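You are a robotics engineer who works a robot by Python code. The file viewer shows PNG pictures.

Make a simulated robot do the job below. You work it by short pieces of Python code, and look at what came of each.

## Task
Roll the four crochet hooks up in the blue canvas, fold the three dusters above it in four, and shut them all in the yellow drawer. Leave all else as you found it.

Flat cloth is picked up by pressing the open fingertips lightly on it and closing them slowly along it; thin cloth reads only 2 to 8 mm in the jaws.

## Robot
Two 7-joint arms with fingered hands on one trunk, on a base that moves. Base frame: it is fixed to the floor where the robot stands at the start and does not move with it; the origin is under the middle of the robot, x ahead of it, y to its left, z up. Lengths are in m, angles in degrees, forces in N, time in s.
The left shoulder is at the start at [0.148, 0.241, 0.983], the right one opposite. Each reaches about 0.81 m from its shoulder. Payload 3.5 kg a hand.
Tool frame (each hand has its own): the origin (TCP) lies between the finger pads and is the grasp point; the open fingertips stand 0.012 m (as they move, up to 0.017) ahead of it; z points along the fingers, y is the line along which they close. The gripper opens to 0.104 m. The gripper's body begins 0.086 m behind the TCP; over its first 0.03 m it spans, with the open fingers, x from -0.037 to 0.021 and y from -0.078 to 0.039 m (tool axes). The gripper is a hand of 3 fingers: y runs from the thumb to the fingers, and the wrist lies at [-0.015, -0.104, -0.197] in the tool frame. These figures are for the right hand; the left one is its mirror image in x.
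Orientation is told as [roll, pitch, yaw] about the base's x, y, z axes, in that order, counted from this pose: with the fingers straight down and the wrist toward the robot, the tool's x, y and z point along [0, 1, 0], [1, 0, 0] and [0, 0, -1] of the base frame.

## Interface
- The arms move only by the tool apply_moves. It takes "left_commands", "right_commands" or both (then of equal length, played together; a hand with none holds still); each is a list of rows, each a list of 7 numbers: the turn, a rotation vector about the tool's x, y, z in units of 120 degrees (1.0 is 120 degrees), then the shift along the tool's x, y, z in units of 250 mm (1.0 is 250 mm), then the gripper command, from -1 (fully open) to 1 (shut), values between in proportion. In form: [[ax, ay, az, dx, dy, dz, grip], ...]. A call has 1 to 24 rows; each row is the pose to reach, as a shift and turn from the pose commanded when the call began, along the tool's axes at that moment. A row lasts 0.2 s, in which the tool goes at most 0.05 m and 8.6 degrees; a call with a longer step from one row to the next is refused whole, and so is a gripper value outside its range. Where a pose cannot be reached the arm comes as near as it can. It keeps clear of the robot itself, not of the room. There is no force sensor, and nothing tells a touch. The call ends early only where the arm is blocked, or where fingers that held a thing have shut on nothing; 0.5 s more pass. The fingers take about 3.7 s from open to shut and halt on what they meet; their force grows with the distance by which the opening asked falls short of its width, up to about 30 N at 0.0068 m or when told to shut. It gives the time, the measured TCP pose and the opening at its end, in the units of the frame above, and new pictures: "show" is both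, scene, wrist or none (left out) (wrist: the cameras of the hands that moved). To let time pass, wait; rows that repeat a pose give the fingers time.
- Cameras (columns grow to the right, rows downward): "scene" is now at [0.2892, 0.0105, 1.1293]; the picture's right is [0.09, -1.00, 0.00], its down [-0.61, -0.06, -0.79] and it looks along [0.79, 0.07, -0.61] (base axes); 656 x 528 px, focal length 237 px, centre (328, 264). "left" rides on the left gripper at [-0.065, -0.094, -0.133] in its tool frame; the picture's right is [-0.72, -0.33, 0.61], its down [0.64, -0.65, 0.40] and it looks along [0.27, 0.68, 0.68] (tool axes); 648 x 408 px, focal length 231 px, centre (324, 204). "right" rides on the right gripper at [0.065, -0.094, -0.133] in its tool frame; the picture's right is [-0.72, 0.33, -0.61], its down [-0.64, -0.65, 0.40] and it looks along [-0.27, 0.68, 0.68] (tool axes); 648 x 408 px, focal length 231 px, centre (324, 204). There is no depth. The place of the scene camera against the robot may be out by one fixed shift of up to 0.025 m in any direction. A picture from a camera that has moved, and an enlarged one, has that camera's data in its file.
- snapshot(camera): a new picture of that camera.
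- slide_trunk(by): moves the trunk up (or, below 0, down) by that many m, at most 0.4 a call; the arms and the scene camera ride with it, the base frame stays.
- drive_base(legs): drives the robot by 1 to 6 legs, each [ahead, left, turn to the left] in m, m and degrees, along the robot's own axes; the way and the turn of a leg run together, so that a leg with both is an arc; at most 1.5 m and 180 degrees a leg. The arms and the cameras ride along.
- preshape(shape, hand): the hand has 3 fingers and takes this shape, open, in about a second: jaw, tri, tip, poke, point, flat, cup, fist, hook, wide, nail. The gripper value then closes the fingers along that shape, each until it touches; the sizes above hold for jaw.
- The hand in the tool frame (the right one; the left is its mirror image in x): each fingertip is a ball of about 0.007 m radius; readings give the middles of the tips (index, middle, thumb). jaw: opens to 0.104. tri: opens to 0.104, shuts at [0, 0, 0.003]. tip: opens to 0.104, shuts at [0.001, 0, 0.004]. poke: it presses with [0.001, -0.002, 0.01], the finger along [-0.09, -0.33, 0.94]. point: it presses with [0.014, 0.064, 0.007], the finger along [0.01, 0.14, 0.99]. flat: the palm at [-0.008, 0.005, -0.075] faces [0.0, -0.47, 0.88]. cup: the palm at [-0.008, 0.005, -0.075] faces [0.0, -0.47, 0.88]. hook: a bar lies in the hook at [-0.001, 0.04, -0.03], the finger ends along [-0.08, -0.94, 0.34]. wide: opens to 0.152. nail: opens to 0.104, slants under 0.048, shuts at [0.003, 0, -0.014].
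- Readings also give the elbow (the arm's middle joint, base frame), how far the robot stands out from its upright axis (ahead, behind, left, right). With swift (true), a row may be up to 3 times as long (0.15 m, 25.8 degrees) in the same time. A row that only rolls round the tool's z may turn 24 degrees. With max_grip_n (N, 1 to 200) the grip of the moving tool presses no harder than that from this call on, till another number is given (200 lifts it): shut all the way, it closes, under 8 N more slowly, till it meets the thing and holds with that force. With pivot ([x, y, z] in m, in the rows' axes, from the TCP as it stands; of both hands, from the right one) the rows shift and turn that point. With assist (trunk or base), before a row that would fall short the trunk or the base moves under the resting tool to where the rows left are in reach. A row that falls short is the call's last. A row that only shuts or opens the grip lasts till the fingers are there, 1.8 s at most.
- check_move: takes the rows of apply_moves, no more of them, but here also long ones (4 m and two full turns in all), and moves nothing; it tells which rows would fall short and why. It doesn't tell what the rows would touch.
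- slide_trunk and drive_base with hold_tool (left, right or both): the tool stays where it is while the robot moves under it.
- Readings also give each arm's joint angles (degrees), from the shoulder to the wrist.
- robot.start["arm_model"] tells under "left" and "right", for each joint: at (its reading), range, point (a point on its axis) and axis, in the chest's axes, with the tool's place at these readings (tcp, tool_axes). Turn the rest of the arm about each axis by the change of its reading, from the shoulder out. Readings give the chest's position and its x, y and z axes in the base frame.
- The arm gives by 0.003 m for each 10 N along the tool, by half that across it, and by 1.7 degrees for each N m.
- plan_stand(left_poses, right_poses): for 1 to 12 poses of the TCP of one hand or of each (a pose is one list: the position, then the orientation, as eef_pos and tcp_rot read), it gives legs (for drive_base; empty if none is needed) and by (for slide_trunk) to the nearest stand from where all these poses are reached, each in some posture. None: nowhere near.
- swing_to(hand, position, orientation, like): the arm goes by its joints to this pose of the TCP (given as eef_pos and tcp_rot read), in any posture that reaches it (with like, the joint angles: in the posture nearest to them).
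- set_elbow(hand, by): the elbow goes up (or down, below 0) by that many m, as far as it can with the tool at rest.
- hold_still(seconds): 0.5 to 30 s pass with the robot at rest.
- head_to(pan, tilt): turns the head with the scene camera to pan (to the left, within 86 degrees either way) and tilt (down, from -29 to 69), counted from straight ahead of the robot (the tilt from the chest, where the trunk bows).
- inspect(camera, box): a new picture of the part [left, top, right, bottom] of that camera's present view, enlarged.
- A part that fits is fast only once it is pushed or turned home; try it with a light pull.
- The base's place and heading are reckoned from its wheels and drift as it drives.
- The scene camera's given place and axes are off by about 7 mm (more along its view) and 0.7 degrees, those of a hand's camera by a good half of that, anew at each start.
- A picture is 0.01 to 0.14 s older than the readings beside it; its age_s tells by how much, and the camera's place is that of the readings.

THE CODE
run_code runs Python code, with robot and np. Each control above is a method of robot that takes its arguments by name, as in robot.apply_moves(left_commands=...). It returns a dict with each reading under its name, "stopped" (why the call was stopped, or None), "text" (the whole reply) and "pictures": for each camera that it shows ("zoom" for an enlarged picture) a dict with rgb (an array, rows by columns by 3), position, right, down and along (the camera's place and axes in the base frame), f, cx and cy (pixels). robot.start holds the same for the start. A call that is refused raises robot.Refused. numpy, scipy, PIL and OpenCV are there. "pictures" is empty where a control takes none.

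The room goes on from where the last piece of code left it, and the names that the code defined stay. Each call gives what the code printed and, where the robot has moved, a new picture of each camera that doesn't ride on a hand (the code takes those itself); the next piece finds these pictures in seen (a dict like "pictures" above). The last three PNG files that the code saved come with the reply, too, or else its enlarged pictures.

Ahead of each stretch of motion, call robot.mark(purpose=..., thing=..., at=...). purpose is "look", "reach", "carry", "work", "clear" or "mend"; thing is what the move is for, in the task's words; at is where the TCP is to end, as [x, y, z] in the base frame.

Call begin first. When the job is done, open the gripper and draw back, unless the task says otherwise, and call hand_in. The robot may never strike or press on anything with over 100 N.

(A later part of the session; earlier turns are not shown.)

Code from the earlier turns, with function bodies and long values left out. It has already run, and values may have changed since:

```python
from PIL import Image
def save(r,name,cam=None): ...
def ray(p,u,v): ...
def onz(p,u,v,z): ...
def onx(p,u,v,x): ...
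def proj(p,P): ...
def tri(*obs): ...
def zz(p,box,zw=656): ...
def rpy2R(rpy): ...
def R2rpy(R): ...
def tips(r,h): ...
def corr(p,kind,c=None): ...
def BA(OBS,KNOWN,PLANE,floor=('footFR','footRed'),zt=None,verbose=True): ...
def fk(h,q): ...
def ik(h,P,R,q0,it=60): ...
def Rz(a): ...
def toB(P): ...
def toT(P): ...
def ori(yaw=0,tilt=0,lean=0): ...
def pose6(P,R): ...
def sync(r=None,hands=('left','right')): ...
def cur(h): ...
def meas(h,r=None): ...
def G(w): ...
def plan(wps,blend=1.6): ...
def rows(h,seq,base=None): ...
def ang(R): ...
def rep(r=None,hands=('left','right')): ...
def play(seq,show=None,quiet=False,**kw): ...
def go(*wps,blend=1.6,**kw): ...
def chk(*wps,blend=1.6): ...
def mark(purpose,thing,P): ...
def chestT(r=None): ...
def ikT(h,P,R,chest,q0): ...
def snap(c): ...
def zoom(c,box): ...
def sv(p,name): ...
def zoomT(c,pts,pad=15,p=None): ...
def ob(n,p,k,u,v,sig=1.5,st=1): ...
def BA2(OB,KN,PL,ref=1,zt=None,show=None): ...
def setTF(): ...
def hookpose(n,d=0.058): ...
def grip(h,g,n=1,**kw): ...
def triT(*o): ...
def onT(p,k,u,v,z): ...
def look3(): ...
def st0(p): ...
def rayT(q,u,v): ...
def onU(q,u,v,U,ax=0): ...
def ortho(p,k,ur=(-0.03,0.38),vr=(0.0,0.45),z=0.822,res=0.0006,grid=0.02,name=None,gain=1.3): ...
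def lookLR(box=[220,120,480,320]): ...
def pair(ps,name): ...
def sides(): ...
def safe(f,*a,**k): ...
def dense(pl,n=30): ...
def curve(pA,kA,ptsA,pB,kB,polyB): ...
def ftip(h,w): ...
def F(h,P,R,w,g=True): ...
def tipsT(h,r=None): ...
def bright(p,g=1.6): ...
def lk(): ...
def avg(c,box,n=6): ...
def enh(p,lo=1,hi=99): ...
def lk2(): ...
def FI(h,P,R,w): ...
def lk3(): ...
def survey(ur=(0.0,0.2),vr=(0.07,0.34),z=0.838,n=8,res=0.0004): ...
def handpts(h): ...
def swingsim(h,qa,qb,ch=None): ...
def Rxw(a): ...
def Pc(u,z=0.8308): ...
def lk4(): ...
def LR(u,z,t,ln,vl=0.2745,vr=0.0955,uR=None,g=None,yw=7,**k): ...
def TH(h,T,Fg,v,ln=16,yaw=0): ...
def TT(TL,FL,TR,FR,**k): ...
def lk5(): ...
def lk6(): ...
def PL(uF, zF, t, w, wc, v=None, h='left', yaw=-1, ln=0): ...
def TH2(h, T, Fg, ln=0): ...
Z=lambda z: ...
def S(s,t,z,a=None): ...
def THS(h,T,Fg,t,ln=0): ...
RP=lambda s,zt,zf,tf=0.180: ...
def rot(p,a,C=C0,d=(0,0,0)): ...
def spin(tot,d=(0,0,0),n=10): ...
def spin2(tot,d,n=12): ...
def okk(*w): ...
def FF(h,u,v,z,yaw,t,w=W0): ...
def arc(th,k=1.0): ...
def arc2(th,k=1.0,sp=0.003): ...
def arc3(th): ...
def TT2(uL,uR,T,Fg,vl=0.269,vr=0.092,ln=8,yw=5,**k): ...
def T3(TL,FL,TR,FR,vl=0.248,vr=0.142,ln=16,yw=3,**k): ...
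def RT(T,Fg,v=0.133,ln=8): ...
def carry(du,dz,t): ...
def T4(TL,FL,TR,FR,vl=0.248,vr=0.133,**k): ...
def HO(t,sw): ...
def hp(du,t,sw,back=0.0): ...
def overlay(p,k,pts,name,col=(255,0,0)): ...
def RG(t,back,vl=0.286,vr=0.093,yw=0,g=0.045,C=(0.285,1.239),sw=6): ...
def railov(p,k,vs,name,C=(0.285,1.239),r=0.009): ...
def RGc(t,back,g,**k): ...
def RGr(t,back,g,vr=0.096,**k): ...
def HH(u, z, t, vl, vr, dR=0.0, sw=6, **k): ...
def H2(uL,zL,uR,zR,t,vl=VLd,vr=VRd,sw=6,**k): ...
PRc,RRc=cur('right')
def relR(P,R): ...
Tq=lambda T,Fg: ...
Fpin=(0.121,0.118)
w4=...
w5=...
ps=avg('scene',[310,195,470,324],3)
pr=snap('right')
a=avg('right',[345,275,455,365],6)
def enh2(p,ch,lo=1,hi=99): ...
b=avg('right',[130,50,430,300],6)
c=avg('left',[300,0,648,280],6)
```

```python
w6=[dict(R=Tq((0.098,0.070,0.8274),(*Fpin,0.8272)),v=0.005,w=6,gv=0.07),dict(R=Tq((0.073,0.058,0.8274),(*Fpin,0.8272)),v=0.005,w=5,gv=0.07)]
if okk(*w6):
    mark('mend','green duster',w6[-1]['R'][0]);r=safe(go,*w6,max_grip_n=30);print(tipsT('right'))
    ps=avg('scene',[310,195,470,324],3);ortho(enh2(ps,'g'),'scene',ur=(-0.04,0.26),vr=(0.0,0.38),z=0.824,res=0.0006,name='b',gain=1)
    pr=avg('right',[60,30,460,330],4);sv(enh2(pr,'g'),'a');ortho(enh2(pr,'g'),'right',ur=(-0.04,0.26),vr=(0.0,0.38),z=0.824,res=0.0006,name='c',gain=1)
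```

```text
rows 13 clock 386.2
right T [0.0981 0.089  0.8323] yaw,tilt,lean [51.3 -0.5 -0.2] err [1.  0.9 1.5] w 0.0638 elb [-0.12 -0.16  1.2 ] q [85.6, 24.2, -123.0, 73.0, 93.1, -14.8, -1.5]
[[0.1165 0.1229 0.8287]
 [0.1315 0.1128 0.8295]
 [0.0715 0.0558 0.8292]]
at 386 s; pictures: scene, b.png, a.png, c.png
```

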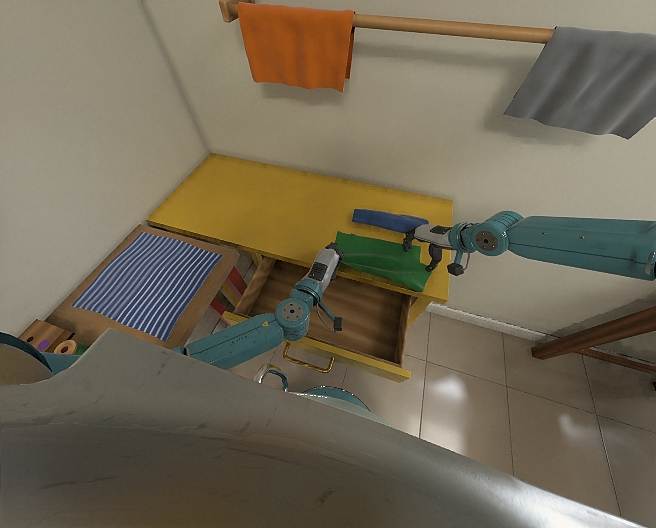

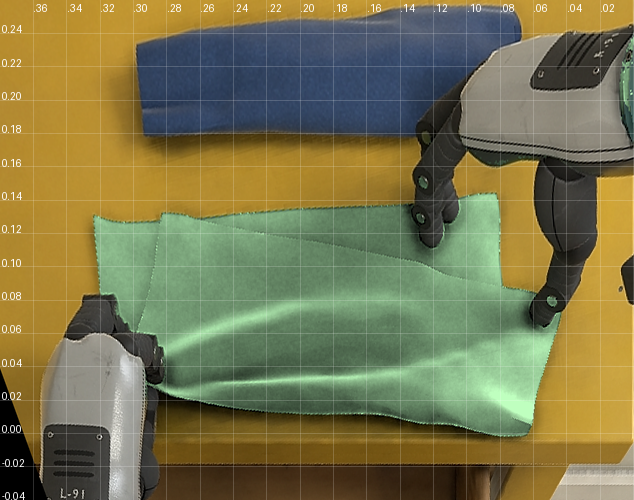

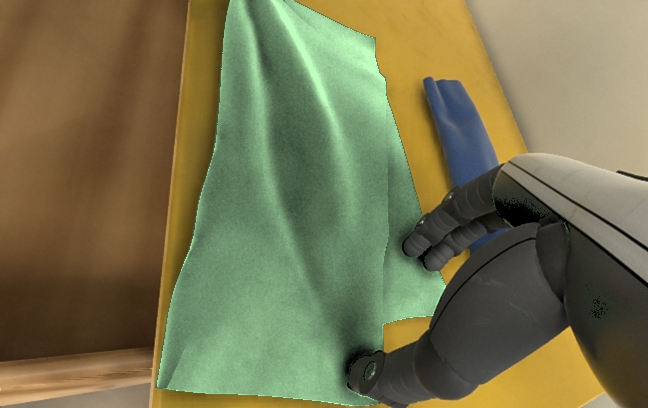

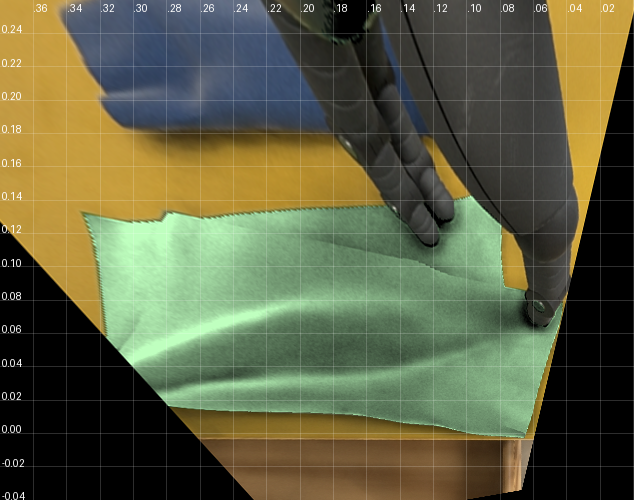

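```python
PLc,RLc=cur('left')
def rel1(P,R):
    return [(P+np.array([-0.004,0,0.003]),R,G(0.016)),(P+np.array([-0.03,0,0.004]),R,G(0.034)),(P+np.array([-0.04,0,0.04]),R,G(0.04))]
rl=rel1(PLc,RLc)
w7=[dict(L=rl[0],R=Tq((0.064,0.058,0.8274),(*Fpin,0.8272)),gv=0.12,v=0.005),dict(L=rl[1],R=Tq((0.055,0.058,0.8274),(*Fpin,0.8272)),gv=0.11,v=0.01),
    dict(L=rl[2],R=Tq((0.058,0.060,0.85),(*Fpin,0.851)),v=0.02),
    dict(L=TH('left',(0.070,0.862),(0.121,0.863),0.309,ln=4,yaw=-3),R=TH('right',(0.085,0.862),(0.133,0.863),0.101,ln=4,yaw=3),v=0.03)]
if okk(*w7):
    mark('reach','green duster',w7[-1]['R'][0]);r=safe(go,*w7)
    ps=avg('scene',[310,195,470,324],3)
    ims=[]
    for p,k in((ps,'scene'),(snap('left'),'left'),(snap('right'),'right')):
        ortho(enh2(p,'g'),k,ur=(-0.02,0.18),vr=(0.02,0.36),z=0.824,res=0.0005,name='/tmp/t',gain=1);ims.append(np.array(Image.open('/tmp/t.png')))
    Image.fromarray(np.vstack(ims)).save('c.png')
def sv3(ch,ur=(-0.02,0.18),vr=(0.02,0.36),z=0.824,res=0.0005,n=3,cams=('scene','left','right')):
    pts=[[u,v,z] for u in ur for v in vr];ims=[];out=[]
    for k in cams:
        p=snap(k);uv=np.array([proj(corr(p,k),toB(P)) for P in pts]);H,W=p['rgb'].shape[:2]
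        lo=np.clip(uv.min(0),0,[W,H]);hi=np.clip(uv.max(0),0,[W,H])
        try:p=avg(k,[*lo,*hi],n)
        except Exception as e:pass
        out.append(p)
        try:q=enh2(p,ch) if ch else bright(p)
        except Exception:q=bright(p)
        ortho(q,k,ur=ur,vr=vr,z=z,res=res,name='/tmp/t',gain=1);ims.append(np.array(Image.open('/tmp/t.png')))
    os.remove('/tmp/t.png');Image.fromarray(np.vstack(ims)).save('c.png');return out
import os
```

```text
rows 16 clock 389.9
left T [0.0954 0.3078 0.8662] yaw,tilt,lean [-3.  -2.4 -4. ] err [-0.2 -0.1  0.2] w 0.0369 elb [-0.23  0.52  1.02] q [35.6, 20.8, -43.0, 93.3, 13.1, -69.3, 42.5]
right T [0.109  0.1018 0.8661] yaw,tilt,lean [ 3.  -2.3  4. ] err [-0.1 -0.2  0.1] w 0.0323 elb [-0.14 -0.16  1.15] q [72.7, 26.0, -96.9, 86.9, 30.0, -56.3, 81.6]
at 390 s; pictures: scene, t.png, c.png
```

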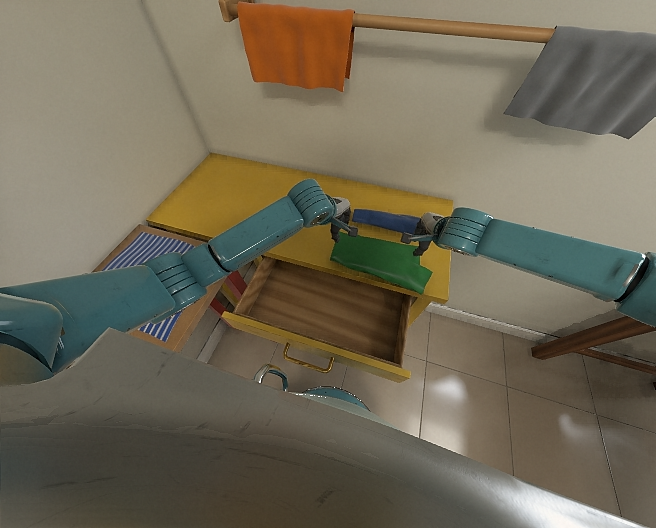

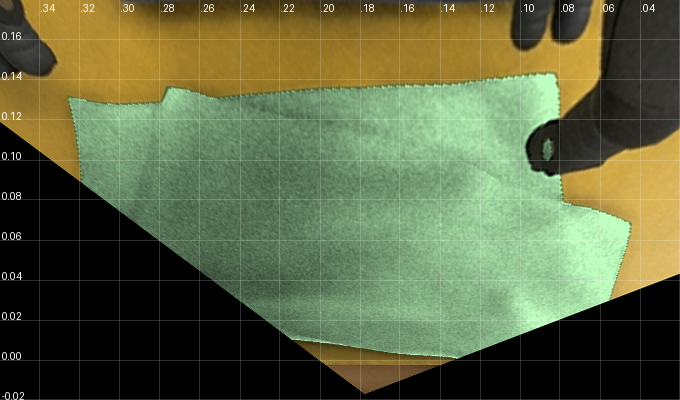

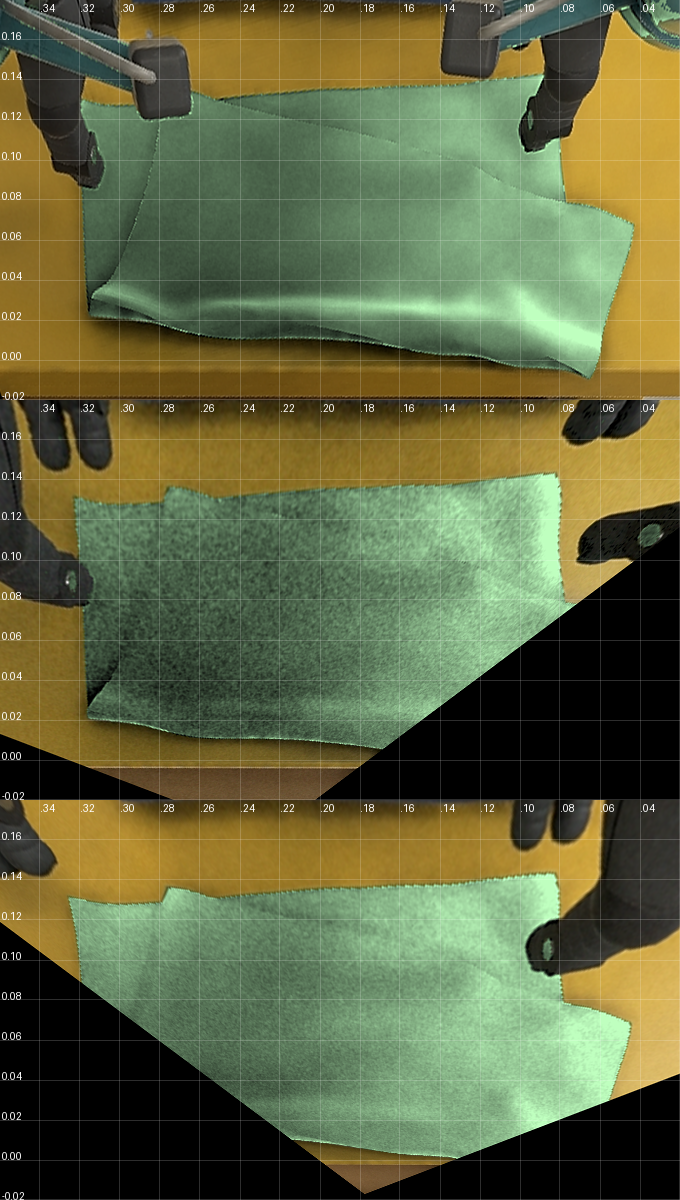

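```python
def PN(uTL,uFL,uTR,uFR,vl,vr,zT=0.8277,zF=0.8272,yw=2,g=True,**k):
    a=TH('left',(uTL,zT),(uFL,zF),vl,ln=0,yaw=-yw);b=TH('right',(uTR,zT),(uFR,zF),vr,ln=0,yaw=yw)
    if g is not True:a=(a[0],a[1],g);b=(b[0],b[1],g)
    return dict(L=a,R=b,**k)
vl,vr=0.3045,0.1015
w8=[PN(0.077,0.121,0.093,0.134,vl,vr,0.838,0.8375,v=0.015),PN(0.077,0.121,0.093,0.134,vl,vr,v=0.005),dict(n=1,L=(None,None,None)),
    PN(0.079,0.101,0.095,0.117,vl,vr,v=0.004,gv=0.06),PN(0.081,0.0985,0.097,0.1145,vl,vr,0.8282,0.8277,g=1.0,gv=0.06),dict(n=1,L=(None,None,None))]
if okk(*w8):
    mark('reach','green duster',w8[-2]['R'][0]);r=safe(go,*w8,max_grip_n=8,blend=1.0)
    print(tipsT('left'),tipsT('right'))
    pair([enh2(avg('left',[230,150,500,340],2),'g'),enh2(avg('right',[150,150,420,340],2),'g')],'a')
```

```text
rows 17 clock 394.2
left T [0.0901 0.3047 0.8317] yaw,tilt,lean [-1.7 -1.3  0.1] err [0.2 0.5 0.2] w 0.0068 elb [-0.23  0.5   1.01] q [34.6, 17.8, -45.6, 88.1, 7.1, -68.7, 44.0]
right T [0.1062 0.1017 0.8317] yaw,tilt,lean [ 1.8 -1.4  0.1] err [ 0.3 -0.1  0.2] w 0.0091 elb [-0.14 -0.14  1.13] q [69.6, 21.7, -97.9, 80.9, 27.4, -57.7, 81.7]
[[0.0978 0.2983 0.8281]
 [0.0983 0.3155 0.8295]
 [0.0839 0.3039 0.8304]] [[0.1137 0.107  0.8289]
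 [0.1159 0.0913 0.8287]
 [0.0994 0.1021 0.8304]]
at 394 s; pictures: scene, a.png
```

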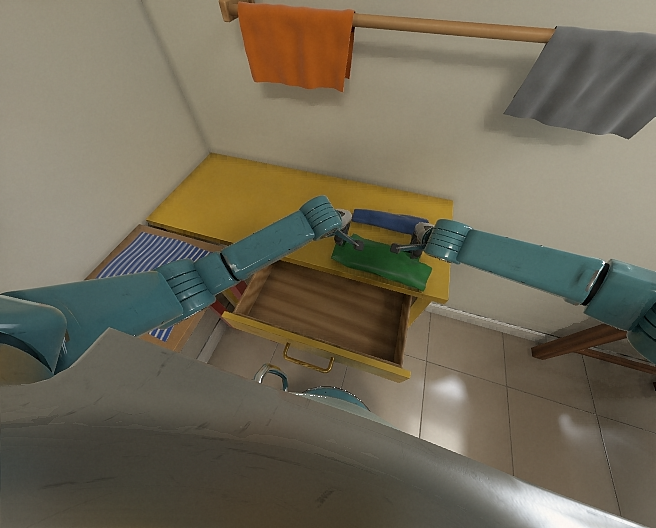

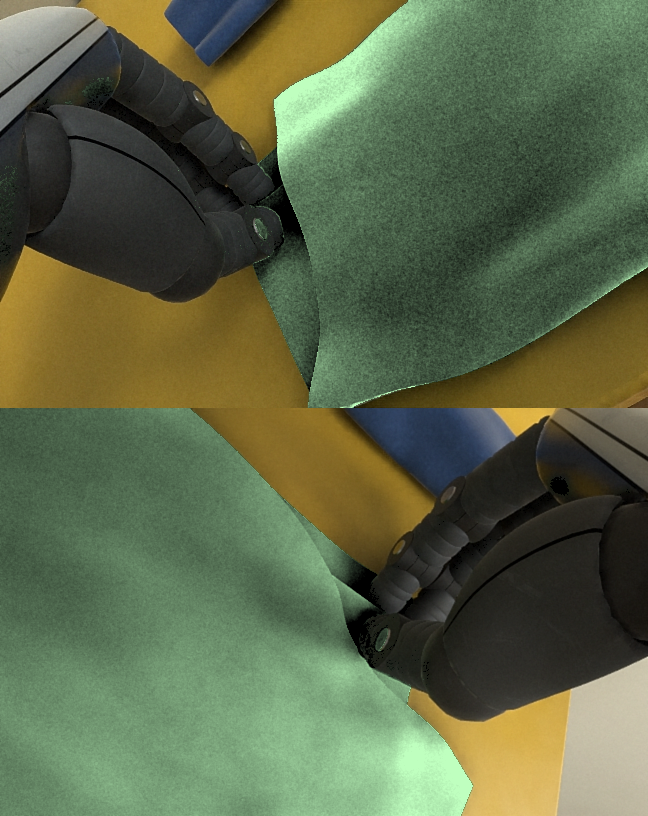

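```python
def H3(u,z,t,vl=0.307,vr=0.0995,du=0.0,dz=0.0,yw=3,ln=0,**k):
    return dict(L=([u,vl,z],Rxw(-ln)@ori(-yw,t),None),R=([u+du,vr,z+dz],Rxw(ln)@ori(yw,t),None),**k)
w9=[H3(0.09,0.85,0,0.305,0.101,du=0.014,v=0.008),H3(0.075,0.93,0,0.306,0.10,du=0.008,v=0.02),H3(0.07,1.03,-5,v=0.025),H3(0.10,1.10,-10,v=0.025)]
if okk(*w9):
    mark('work','green duster',w9[-1]['R'][0]);r=safe(go,*w9,max_grip_n=8)
    ps=avg('scene',[290,90,490,290],2);sv(bright(ps),'a');pl=snap('left');pr=snap('right');pair([bright(pl),bright(pr)],'b')
```

```text
rows 16 clock 397.8
left T [0.0997 0.3073 1.1006] yaw,tilt,lean [-3.  -9.9  0.1] err [-0.3  0.3  0.6] w 0.0042 elb [-0.15  0.51  1.1 ] q [56.2, 18.2, -36.5, 111.5, 19.2, -101.9, 39.4]
right T [0.1002 0.0996 1.1002] yaw,tilt,lean [ 3.1 -9.9 -0.1] err [0.2 0.1 0.2] w 0.0065 elb [-0.13 -0.19  1.26] q [94.6, 31.5, -86.3, 108.6, 45.4, -80.8, 76.4]
at 399 s; pictures: scene, a.png, b.png
```

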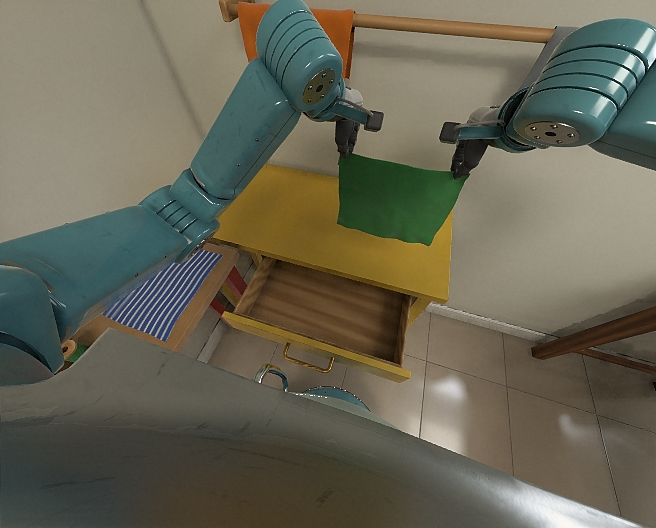

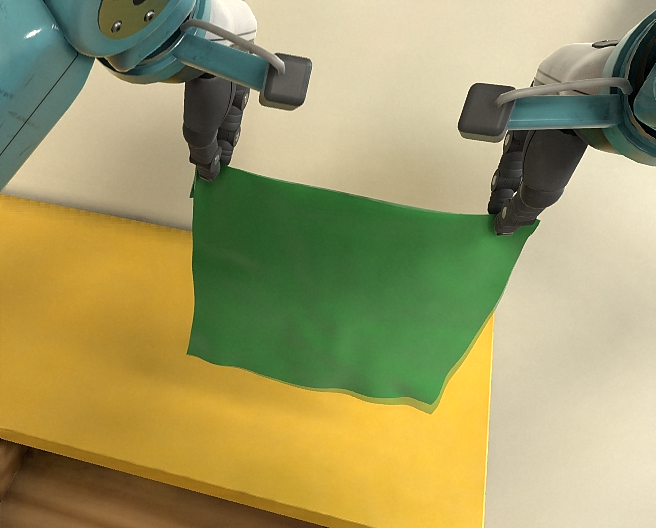

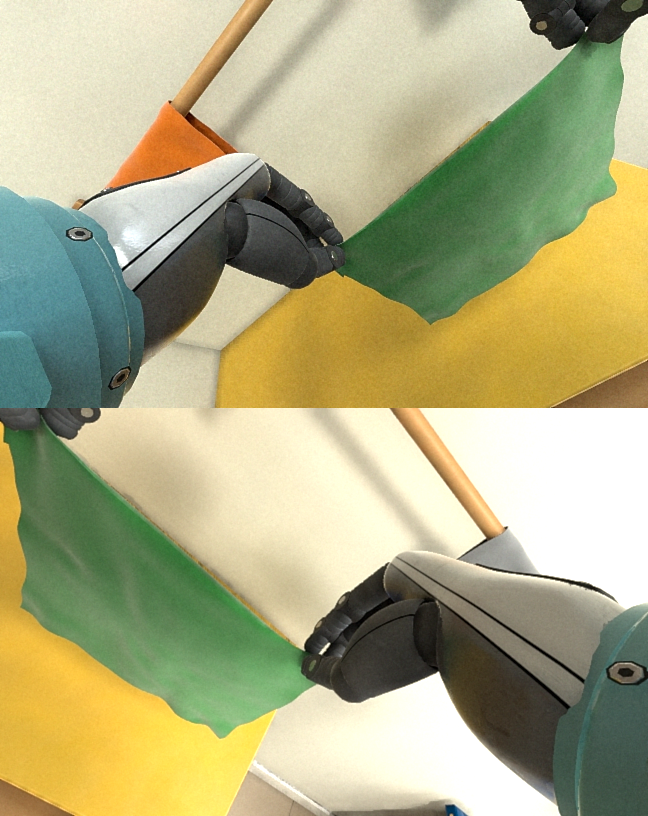

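```python
print(triT((ps,'scene',188,353),(pl,'left',431,323),(pr,'right',23,198)));print(triT((ps,'scene',432,409),(pl,'left',612,195),(pr,'right',220,329)))
print(tipsT('left'),tipsT('right'))
```

```text
(array([0.0956, 0.318 , 0.8942]), [0.0006, 0.0011, 0.001])
(array([0.1014, 0.0776, 0.8872]), [0.0015, 0.0018, 0.0022])
[[0.1084 0.3009 1.0983]
 [0.1065 0.3177 1.0993]
 [0.0945 0.3071 1.0976]] [[0.1085 0.1057 1.0983]
 [0.1088 0.0885 1.0986]
 [0.0937 0.0998 1.0979]]
at 399 s; pictures: none, as the robot has not moved
```

```python
w10=[H3(0.162,1.06,-15,dz=0.007,v=0.025),H3(0.162,1.026,-15,dz=0.007,v=0.015),H3(0.14,1.012,-15,dz=0.007,v=0.012),H3(0.075,0.955,-18,dz=0.007,v=0.018),H3(0.016,0.905,-20,dz=0.007,v=0.018)]
if okk(*w10):
    r=safe(go,*w10,max_grip_n=8);o=sv3('g',ur=(-0.02,0.2))
    sv(bright(o[0]),'a')
```

```text
rows 19 clock 403.4
left T [0.0162 0.3069 0.9055] yaw,tilt,lean [ -2.9 -20.1   0.2] err [ 0.2 -0.1  0.5] w 0.0042 elb [-0.31  0.55  1.  ] q [20.2, 28.9, -48.7, 121.0, -14.7, -72.2, 55.5]
right T [0.0158 0.0994 0.9116] yaw,tilt,lean [  3.  -19.9  -0.2] err [-0.2 -0.1 -0.4] w 0.0065 elb [-0.16 -0.19  1.14] q [69.3, 32.7, -104.1, 119.2, -0.8, -83.5, 100.0]
at 404 s; pictures: scene, c.png, a.png
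```

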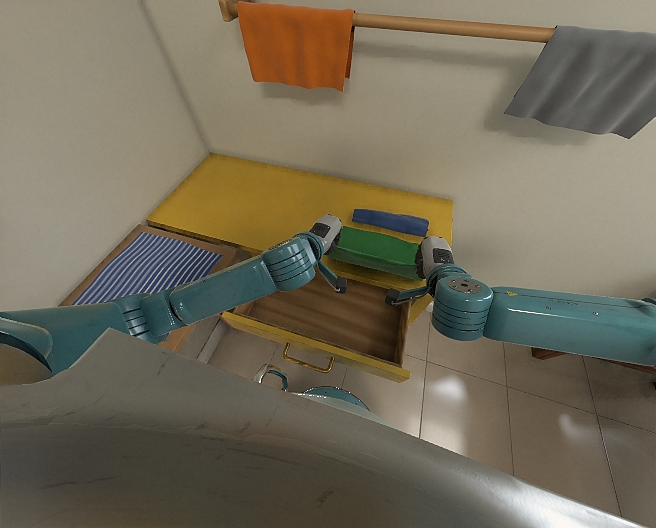

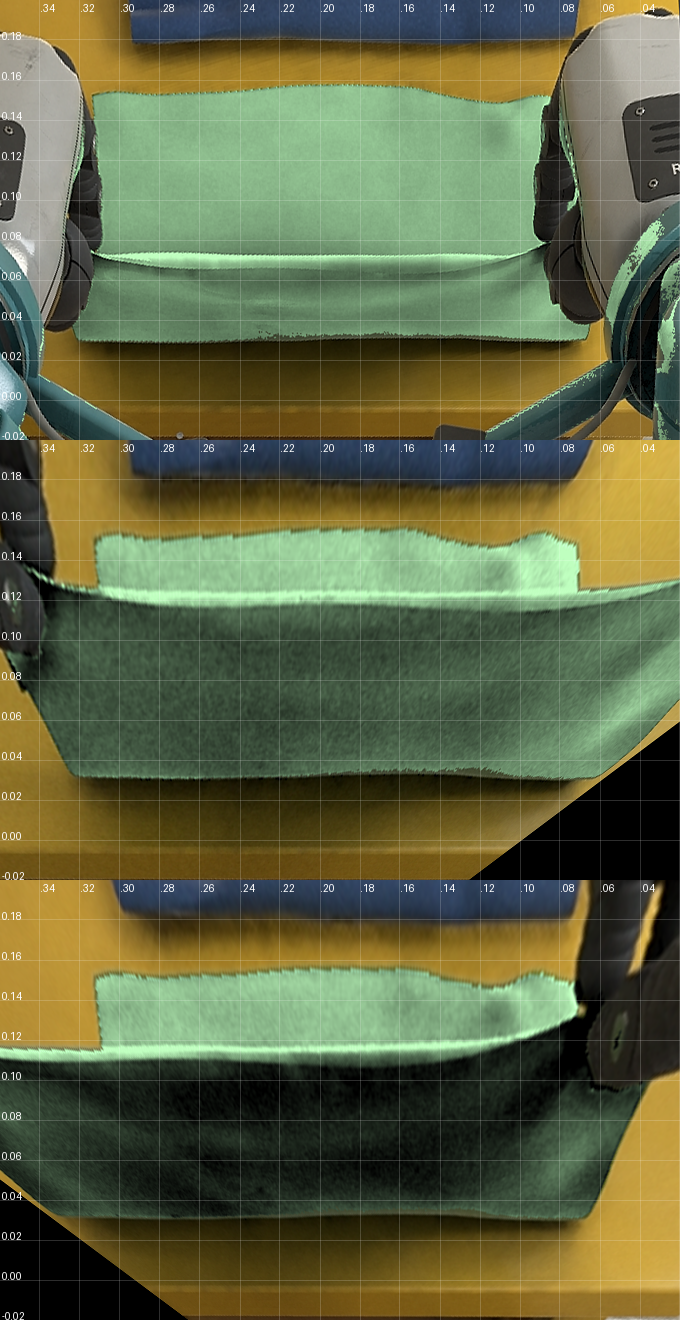

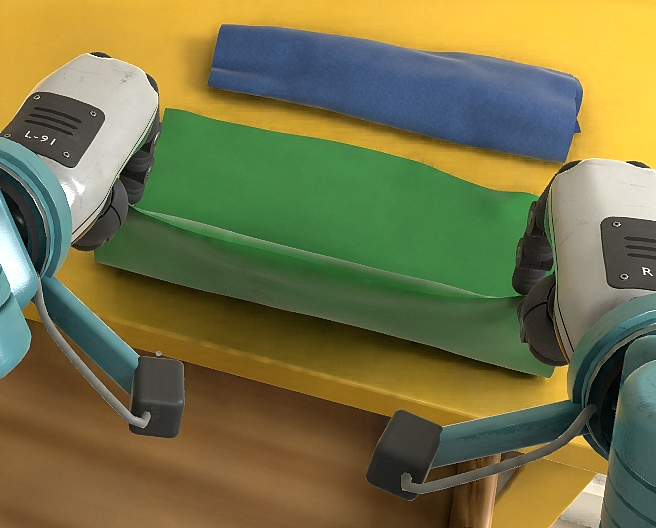

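```python
w11=[H3(0.05,0.899,-22,0.303,0.096,du=0.002,dz=0.005,v=0.012),H3(0.085,0.877,-25,0.298,0.092,du=0.004,dz=0.004,v=0.012),H3(0.106,0.855,-25,0.2965,0.0905,du=0.004,dz=0.002,v=0.008),
     H3(0.108,0.842,-14,0.296,0.0905,du=0.004,v=0.006,w=5),H3(0.108,0.835,-3,0.296,0.0905,du=0.004,v=0.004,w=5)]
if okk(*w11):
    r=safe(go,*w11,max_grip_n=8);o=sv3('g',ur=(-0.02,0.2));print(tipsT('left'),tipsT('right'))
```

```text
rows 18 clock 407.7
left T [0.108  0.2959 0.8353] yaw,tilt,lean [-2.9 -2.8 -0.1] err [-0.  -0.1  0.3] w 0.0042 elb [-0.22  0.5   1.02] q [38.3, 17.3, -48.7, 84.0, 8.3, -65.4, 45.1]
right T [0.1119 0.0904 0.8352] yaw,tilt,lean [ 2.9 -3.1  0. ] err [-0.1 -0.1  0.2] w 0.0053 elb [-0.13 -0.15  1.15] q [73.0, 23.2, -103.2, 81.9, 27.1, -54.3, 85.0]
[[0.1163 0.2896 0.8319]
 [0.1145 0.3064 0.8332]
 [0.1025 0.2958 0.8329]] [[0.1194 0.0969 0.8325]
 [0.1204 0.0802 0.8323]
 [0.1052 0.0919 0.833 ]]
at 408 s; pictures: scene, c.png
```

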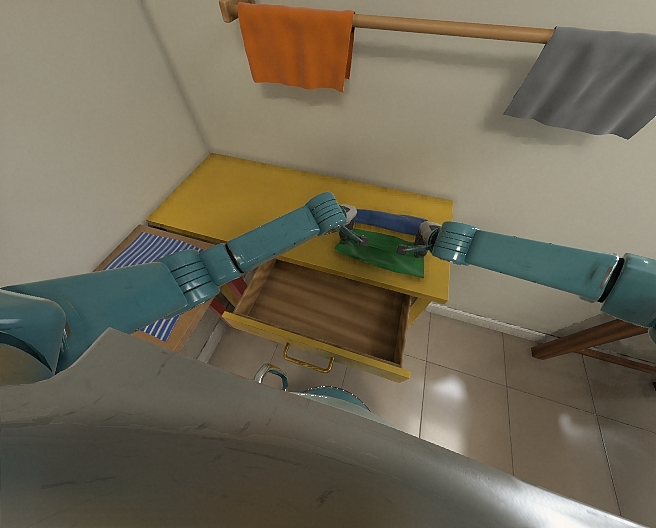

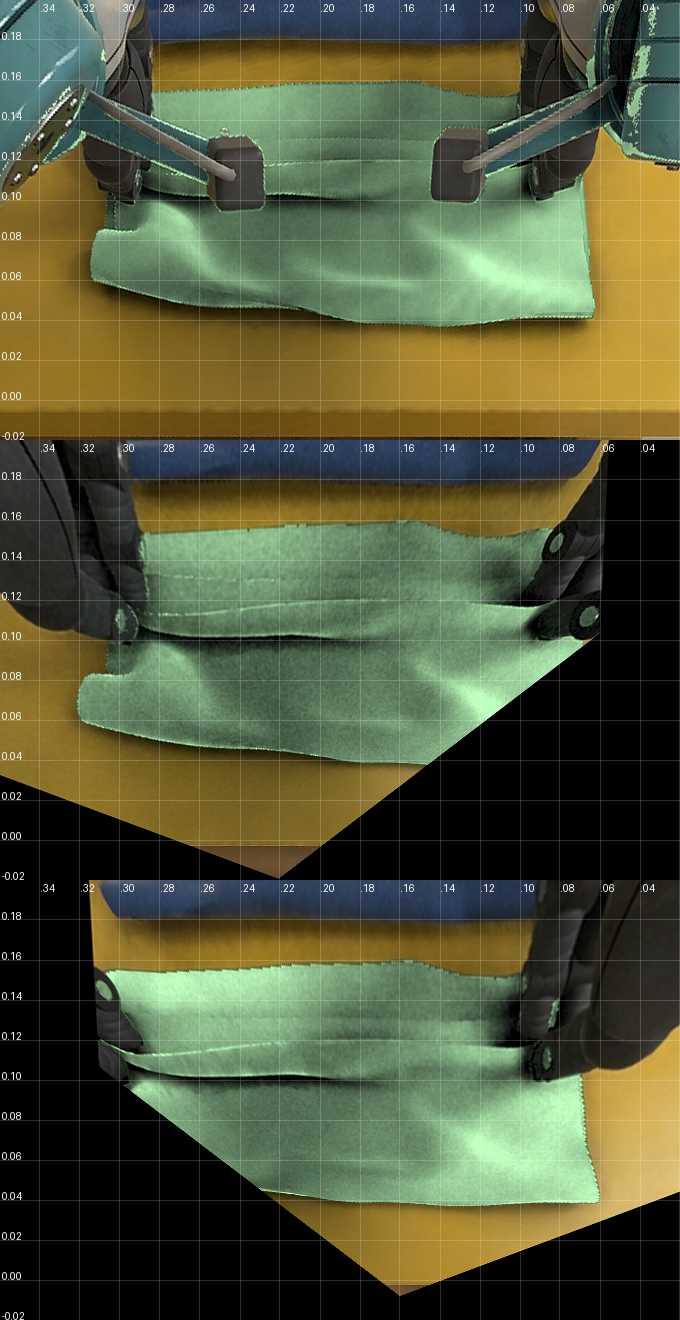

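```python
vl,vr=0.296,0.0905
w12=[PN(0.101,0.120,0.105,0.124,vl,vr,0.8312,0.8308,yw=3,v=0.004,gv=0.1),PN(0.101,0.146,0.105,0.146,vl,vr,0.8302,0.8298,yw=3,v=0.004,gv=0.08),
     PN(0.098,0.146,0.102,0.146,vl,vr,0.835,0.8296,yw=3,v=0.004,gv=0.08,w=4),PN(0.042,0.146,0.046,0.146,vl,vr,0.8335,0.8296,yw=3,v=0.008,gv=0.11),
     PN(0.042,0.146,0.046,0.146,vl,vr,0.87,0.868,yw=3,v=0.02)]
if okk(*w12):
    mark('work','green duster',w12[-2]['R'][0]);r=safe(go,*w12,max_grip_n=30);o=sv3('g',ur=(-0.02,0.2))
```

```text
rows 22 clock 412.7
left T [0.0942 0.2938 0.8723] yaw,tilt,lean [-2.9  0.8  0.2] err [-0.   0.6 -0.2] w 0.0882 elb [-0.21  0.5   1.03] q [41.0, 18.5, -48.2, 90.8, 13.5, -75.8, 44.2]
right T [0.0964 0.0933 0.872 ] yaw,tilt,lean [2.9 0.6 0.1] err [ 0.2  0.2 -0.5] w 0.087 elb [-0.13 -0.16  1.17] q [78.5, 25.3, -103.2, 89.1, 35.7, -59.4, 82.5]
at 413 s; pictures: scene, c.png
```

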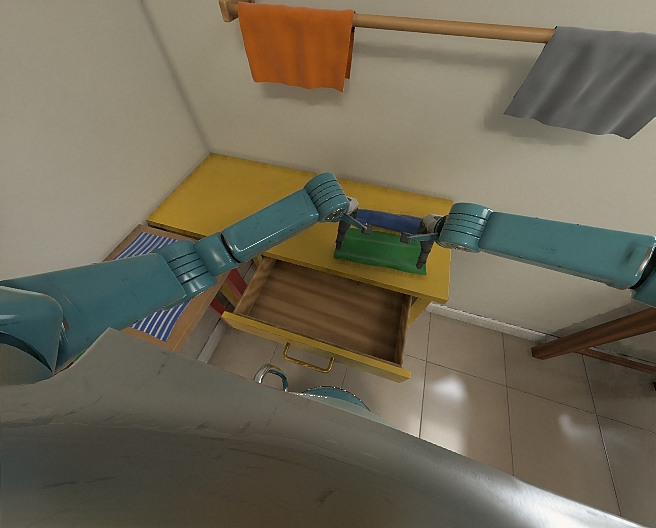

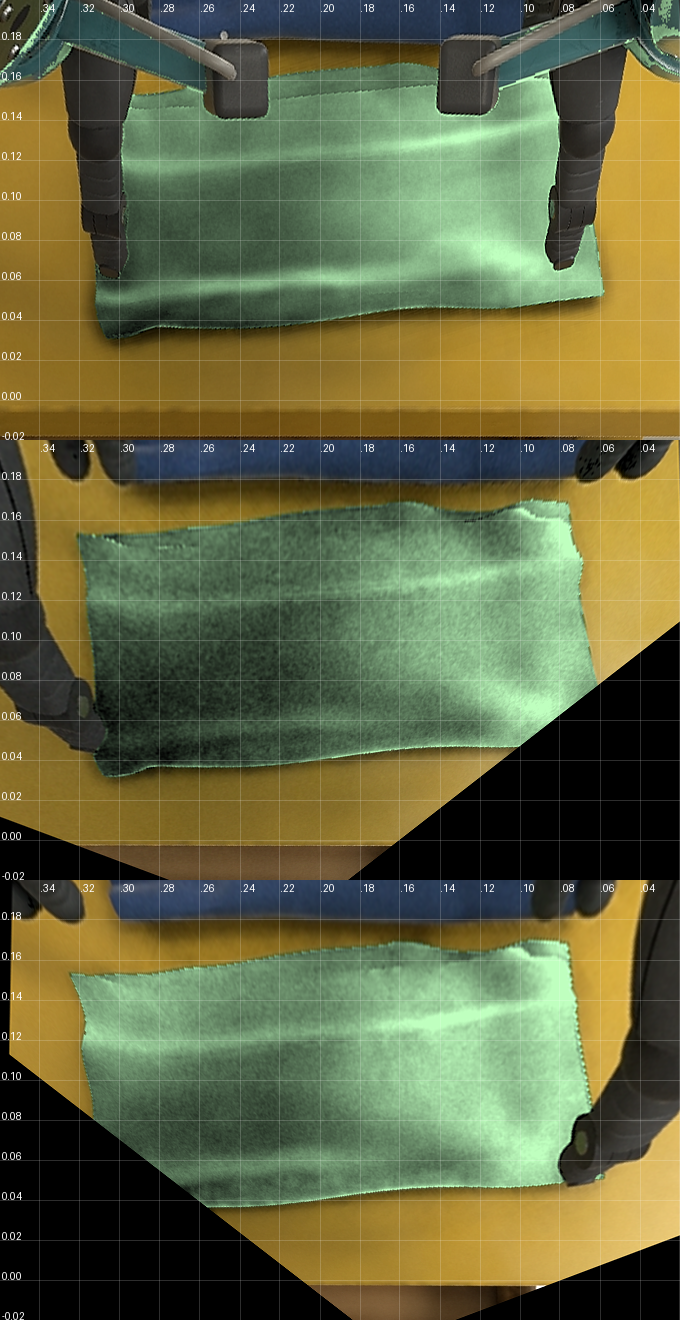

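```python
def CP(h,C,ang,w,zT=0.8294,zF=0.829,g=True):
    # jaws across the fold line (direction ang from u), centred on C
    d=np.array([-np.sin(np.radians(ang)),np.cos(np.radians(ang))])*(1 if h=='right' else -1);s=(w+0.0145)/2
    a=TH2(h,(*(np.array(C)-d*s),zT),(*(np.array(C)+d*s),zF))
    return a if g is True else (a[0],a[1],g)
Cg=(0.102,0.192)
w13=[dict(L=CP('left',(0.10,0.215),40,0.06,0.875,0.875),R=([0.06,0.0,0.93],ori(15,-10,8),G(0.06)),v=0.035),dict(L=CP('left',Cg,5,0.055,0.85,0.85),R=([0.05,-0.03,0.96],ori(15,-25,8),G(0.05)),v=0.025),dict(L=CP('left',Cg,5,0.055),v=0.007),dict(n=1,L=(None,None,None))]
w14=[dict(L=CP('left',Cg,5,0.015),gv=0.07),dict(L=CP('left',Cg,5,0.006,0.8298,0.8294,g=1.0),gv=0.07),dict(n=1,L=(None,None,None))]
w15=[dict(L=CP('left',Cg,5,0.006,0.85,0.85,g=1.0),v=0.007),dict(L=CP('left',(0.095,0.20),3,0.006,0.965,0.965,g=1.0),v=0.02)]
if okk(*w13,*w14,*w15):
    mark('reach','green duster',w13[2]['L'][0]);r=safe(go,*w13);mark('work','green duster',w15[-1]['L'][0]);r=safe(go,*w14,max_grip_n=12,blend=1.0);print(tipsT('left'))
    sv(enh2(avg('left',[200,100,560,408],2),'g'),'a');sv(enh2(avg('scene',[310,195,470,324],3),'g'),'b')
```

```text
rows 17 clock 416.2
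left T [0.1018 0.1914 0.833 ] yaw,tilt,lean [-84.8  -0.5  -0.3] err [-0.2 -0.4  0.3] w 0.0559 elb [-0.14  0.41  1.1 ] q [60.3, 0.5, -53.6, 35.1, 78.1, -62.0, -69.3]
right T [ 0.0499 -0.03    0.96  ] yaw,tilt,lean [ 15.2 -25.2   8.1] err [-0.1 -0.   0. ] w 0.0498 elb [-0.27 -0.32  1.19] q [68.0, 66.6, -94.3, 121.2, -4.0, -37.6, 94.0]
rows 18 clock 420.7
left T [0.102  0.1914 0.8323] yaw,tilt,lean [-84.8  -1.4   0. ] err [-0.  -0.4 -0.8] w 0.0068 elb [-0.14  0.41  1.1 ] q [59.8, 0.9, -53.1, 35.7, 78.6, -61.6, -70.0]
[[0.0969 0.1814 0.8301]
 [0.1141 0.1841 0.83  ]
 [0.1007 0.1912 0.8324]]
at 421 s; pictures: scene, a.png, b.png
```

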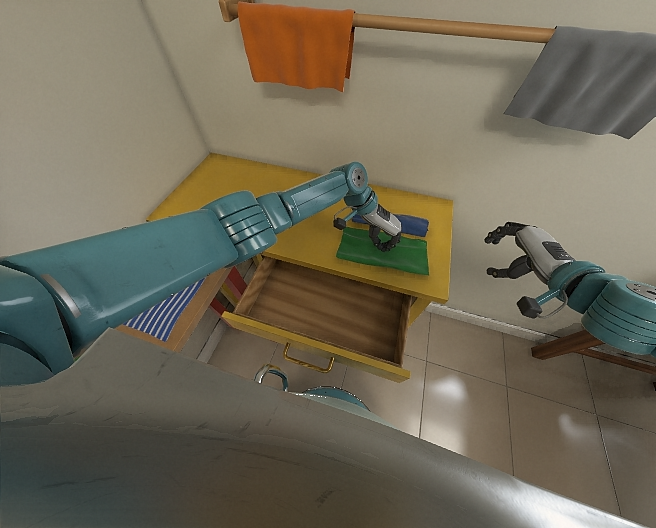

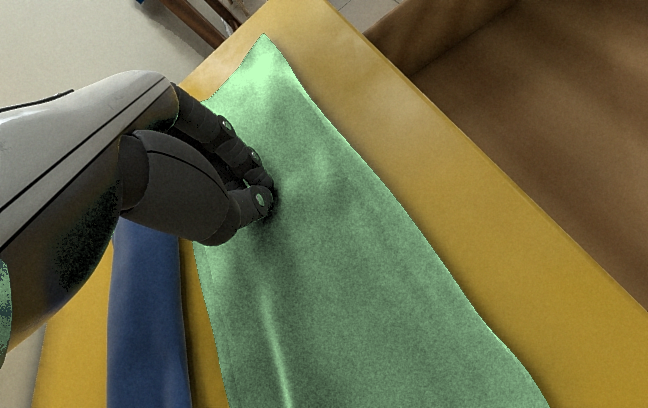

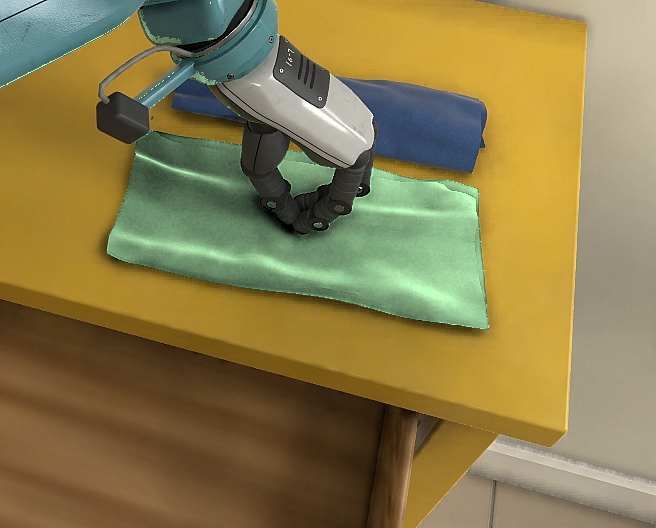

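```python
zT,zF=0.8264,0.8260
w14=[dict(L=CP('left',Cg,5,0.006,0.836,0.836),v=0.006,gv=0.2),dict(L=CP('left',Cg,5,0.058,0.836,0.836),gv=0.13),dict(L=CP('left',Cg,5,0.058,zT,zF),v=0.005),dict(n=1,L=(None,None,None))]
w14b=[dict(L=CP('left',Cg,5,0.03,zT,zF),gv=0.07)]
mark('mend','green duster',w14[2]['L'][0]);r=safe(go,*w14,blend=1.0,max_grip_n=20);print(tipsT('left'));r=safe(go,*w14b,blend=1.0);print(tipsT('left'))
sv(enh2(avg('left',[200,100,560,408],2),'g'),'a');sv(enh2(avg('scene',[310,195,470,324],3),'g'),'b')
```

```text
rows 13 clock 423.8
left T [0.1028 0.1912 0.8322] yaw,tilt,lean [-84.9  -0.5   0.1] err [ 0.8 -0.6  2.5] w 0.0566 elb [-0.14  0.41  1.1 ] q [60.3, 0.2, -53.2, 34.5, 77.8, -61.7, -69.9]
[[0.0996 0.155  0.8285]
 [0.1165 0.1568 0.8287]
 [0.0994 0.2281 0.8287]]
rows 9 clock 428.2
left T [0.1025 0.1918 0.8305] yaw,tilt,lean [-84.8  -0.6   0.1] err [ 0.4 -0.   0.8] w 0.0201 elb [-0.14  0.41  1.1 ] q [60.1, 0.3, -53.1, 34.6, 77.9, -61.6, -70.1]
[[0.098  0.1802 0.8277]
 [0.1144 0.1771 0.8285]
 [0.101  0.2001 0.8297]]
at 428 s; pictures: scene, a.png, b.png
```

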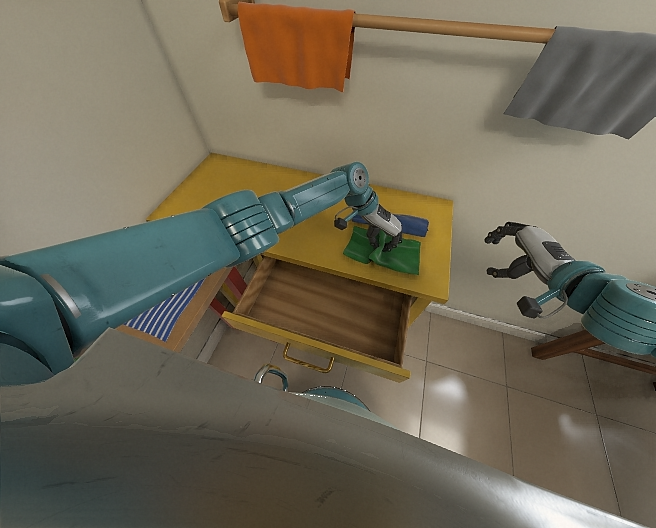

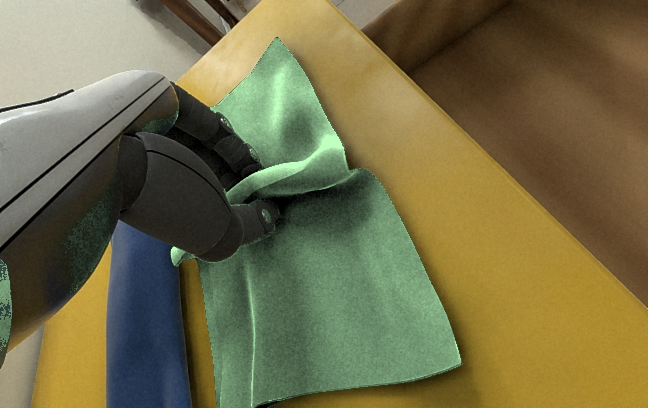

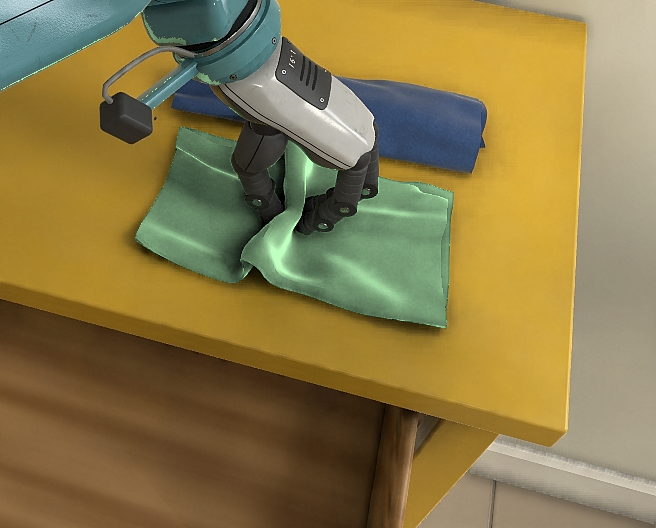

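```python
r=safe(go,dict(L=CP('left',Cg,5,0.008,0.828,0.8276,g=1.0),gv=0.15),dict(n=1,L=(None,None,None)),max_grip_n=12,blend=1.0)
mark('work','green duster',w15[-1]['L'][0]);r=safe(go,*w15)
pl=avg('left',[150,120,560,408],2);sv(enh2(pl,'g'),'a');ps=avg('scene',[310,150,470,279],3);sv(enh2(ps,'g'),'b');pr=snap('right');sv(bright(pr),'c')
```

```text
rows 6 clock 430.2
left T [0.1021 0.1922 0.8314] yaw,tilt,lean [-84.9  -1.5  -0.2] err [0.1 0.3 0.1] w 0.0118 elb [-0.14  0.41  1.1 ] q [59.9, 0.6, -52.5, 34.7, 78.5, -61.8, -70.8]
rows 11 clock 432.8
left T [0.095  0.2003 0.9683] yaw,tilt,lean [-86.8  -2.9  -0.1] err [-0.   0.4 -0.2] w 0.011 elb [-0.13  0.47  1.13] q [65.6, 12.2, -52.9, 63.8, 80.5, -74.1, -50.1]
at 435 s; pictures: scene, a.png, b.png, c.png
```

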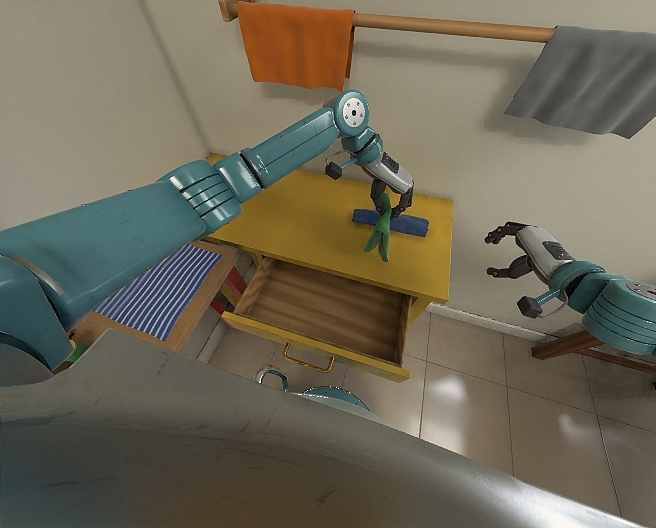

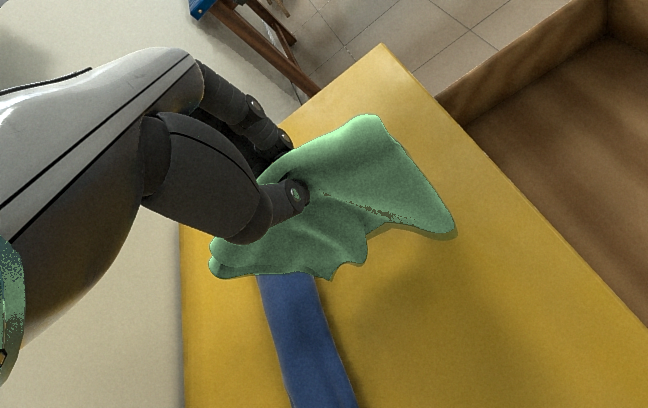

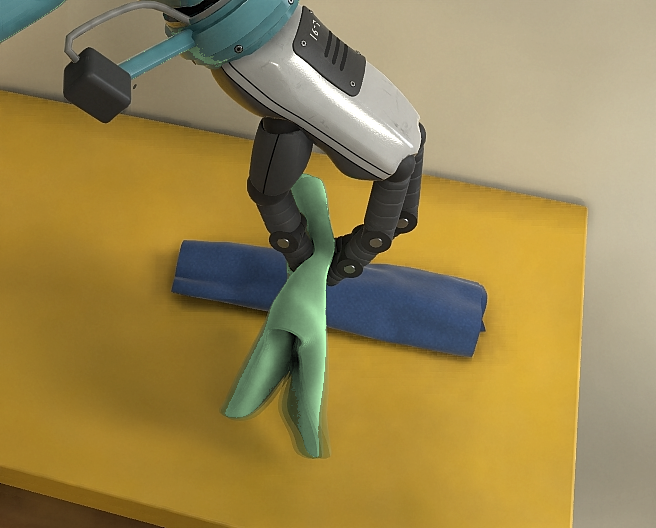

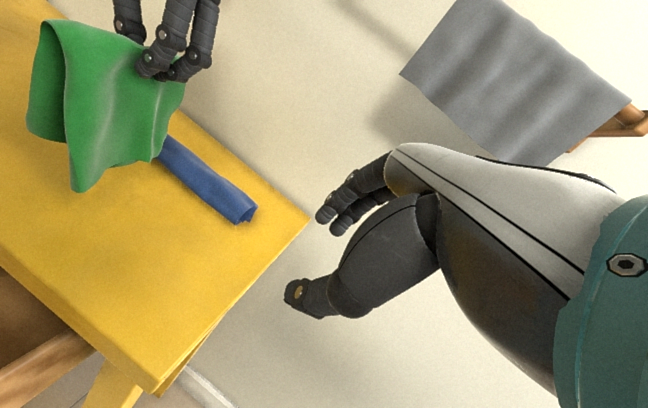

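```python
pl=avg('left',[420,90,648,234],3);ps=avg('scene',[215,240,425,409],3);pr=avg('right',[0,250,200,408],3)
sv(bright(pl),'a');sv(bright(ps),'b');sv(bright(pr),'c')
```

```text
at 435 s; pictures: a.png, b.png, c.png
```

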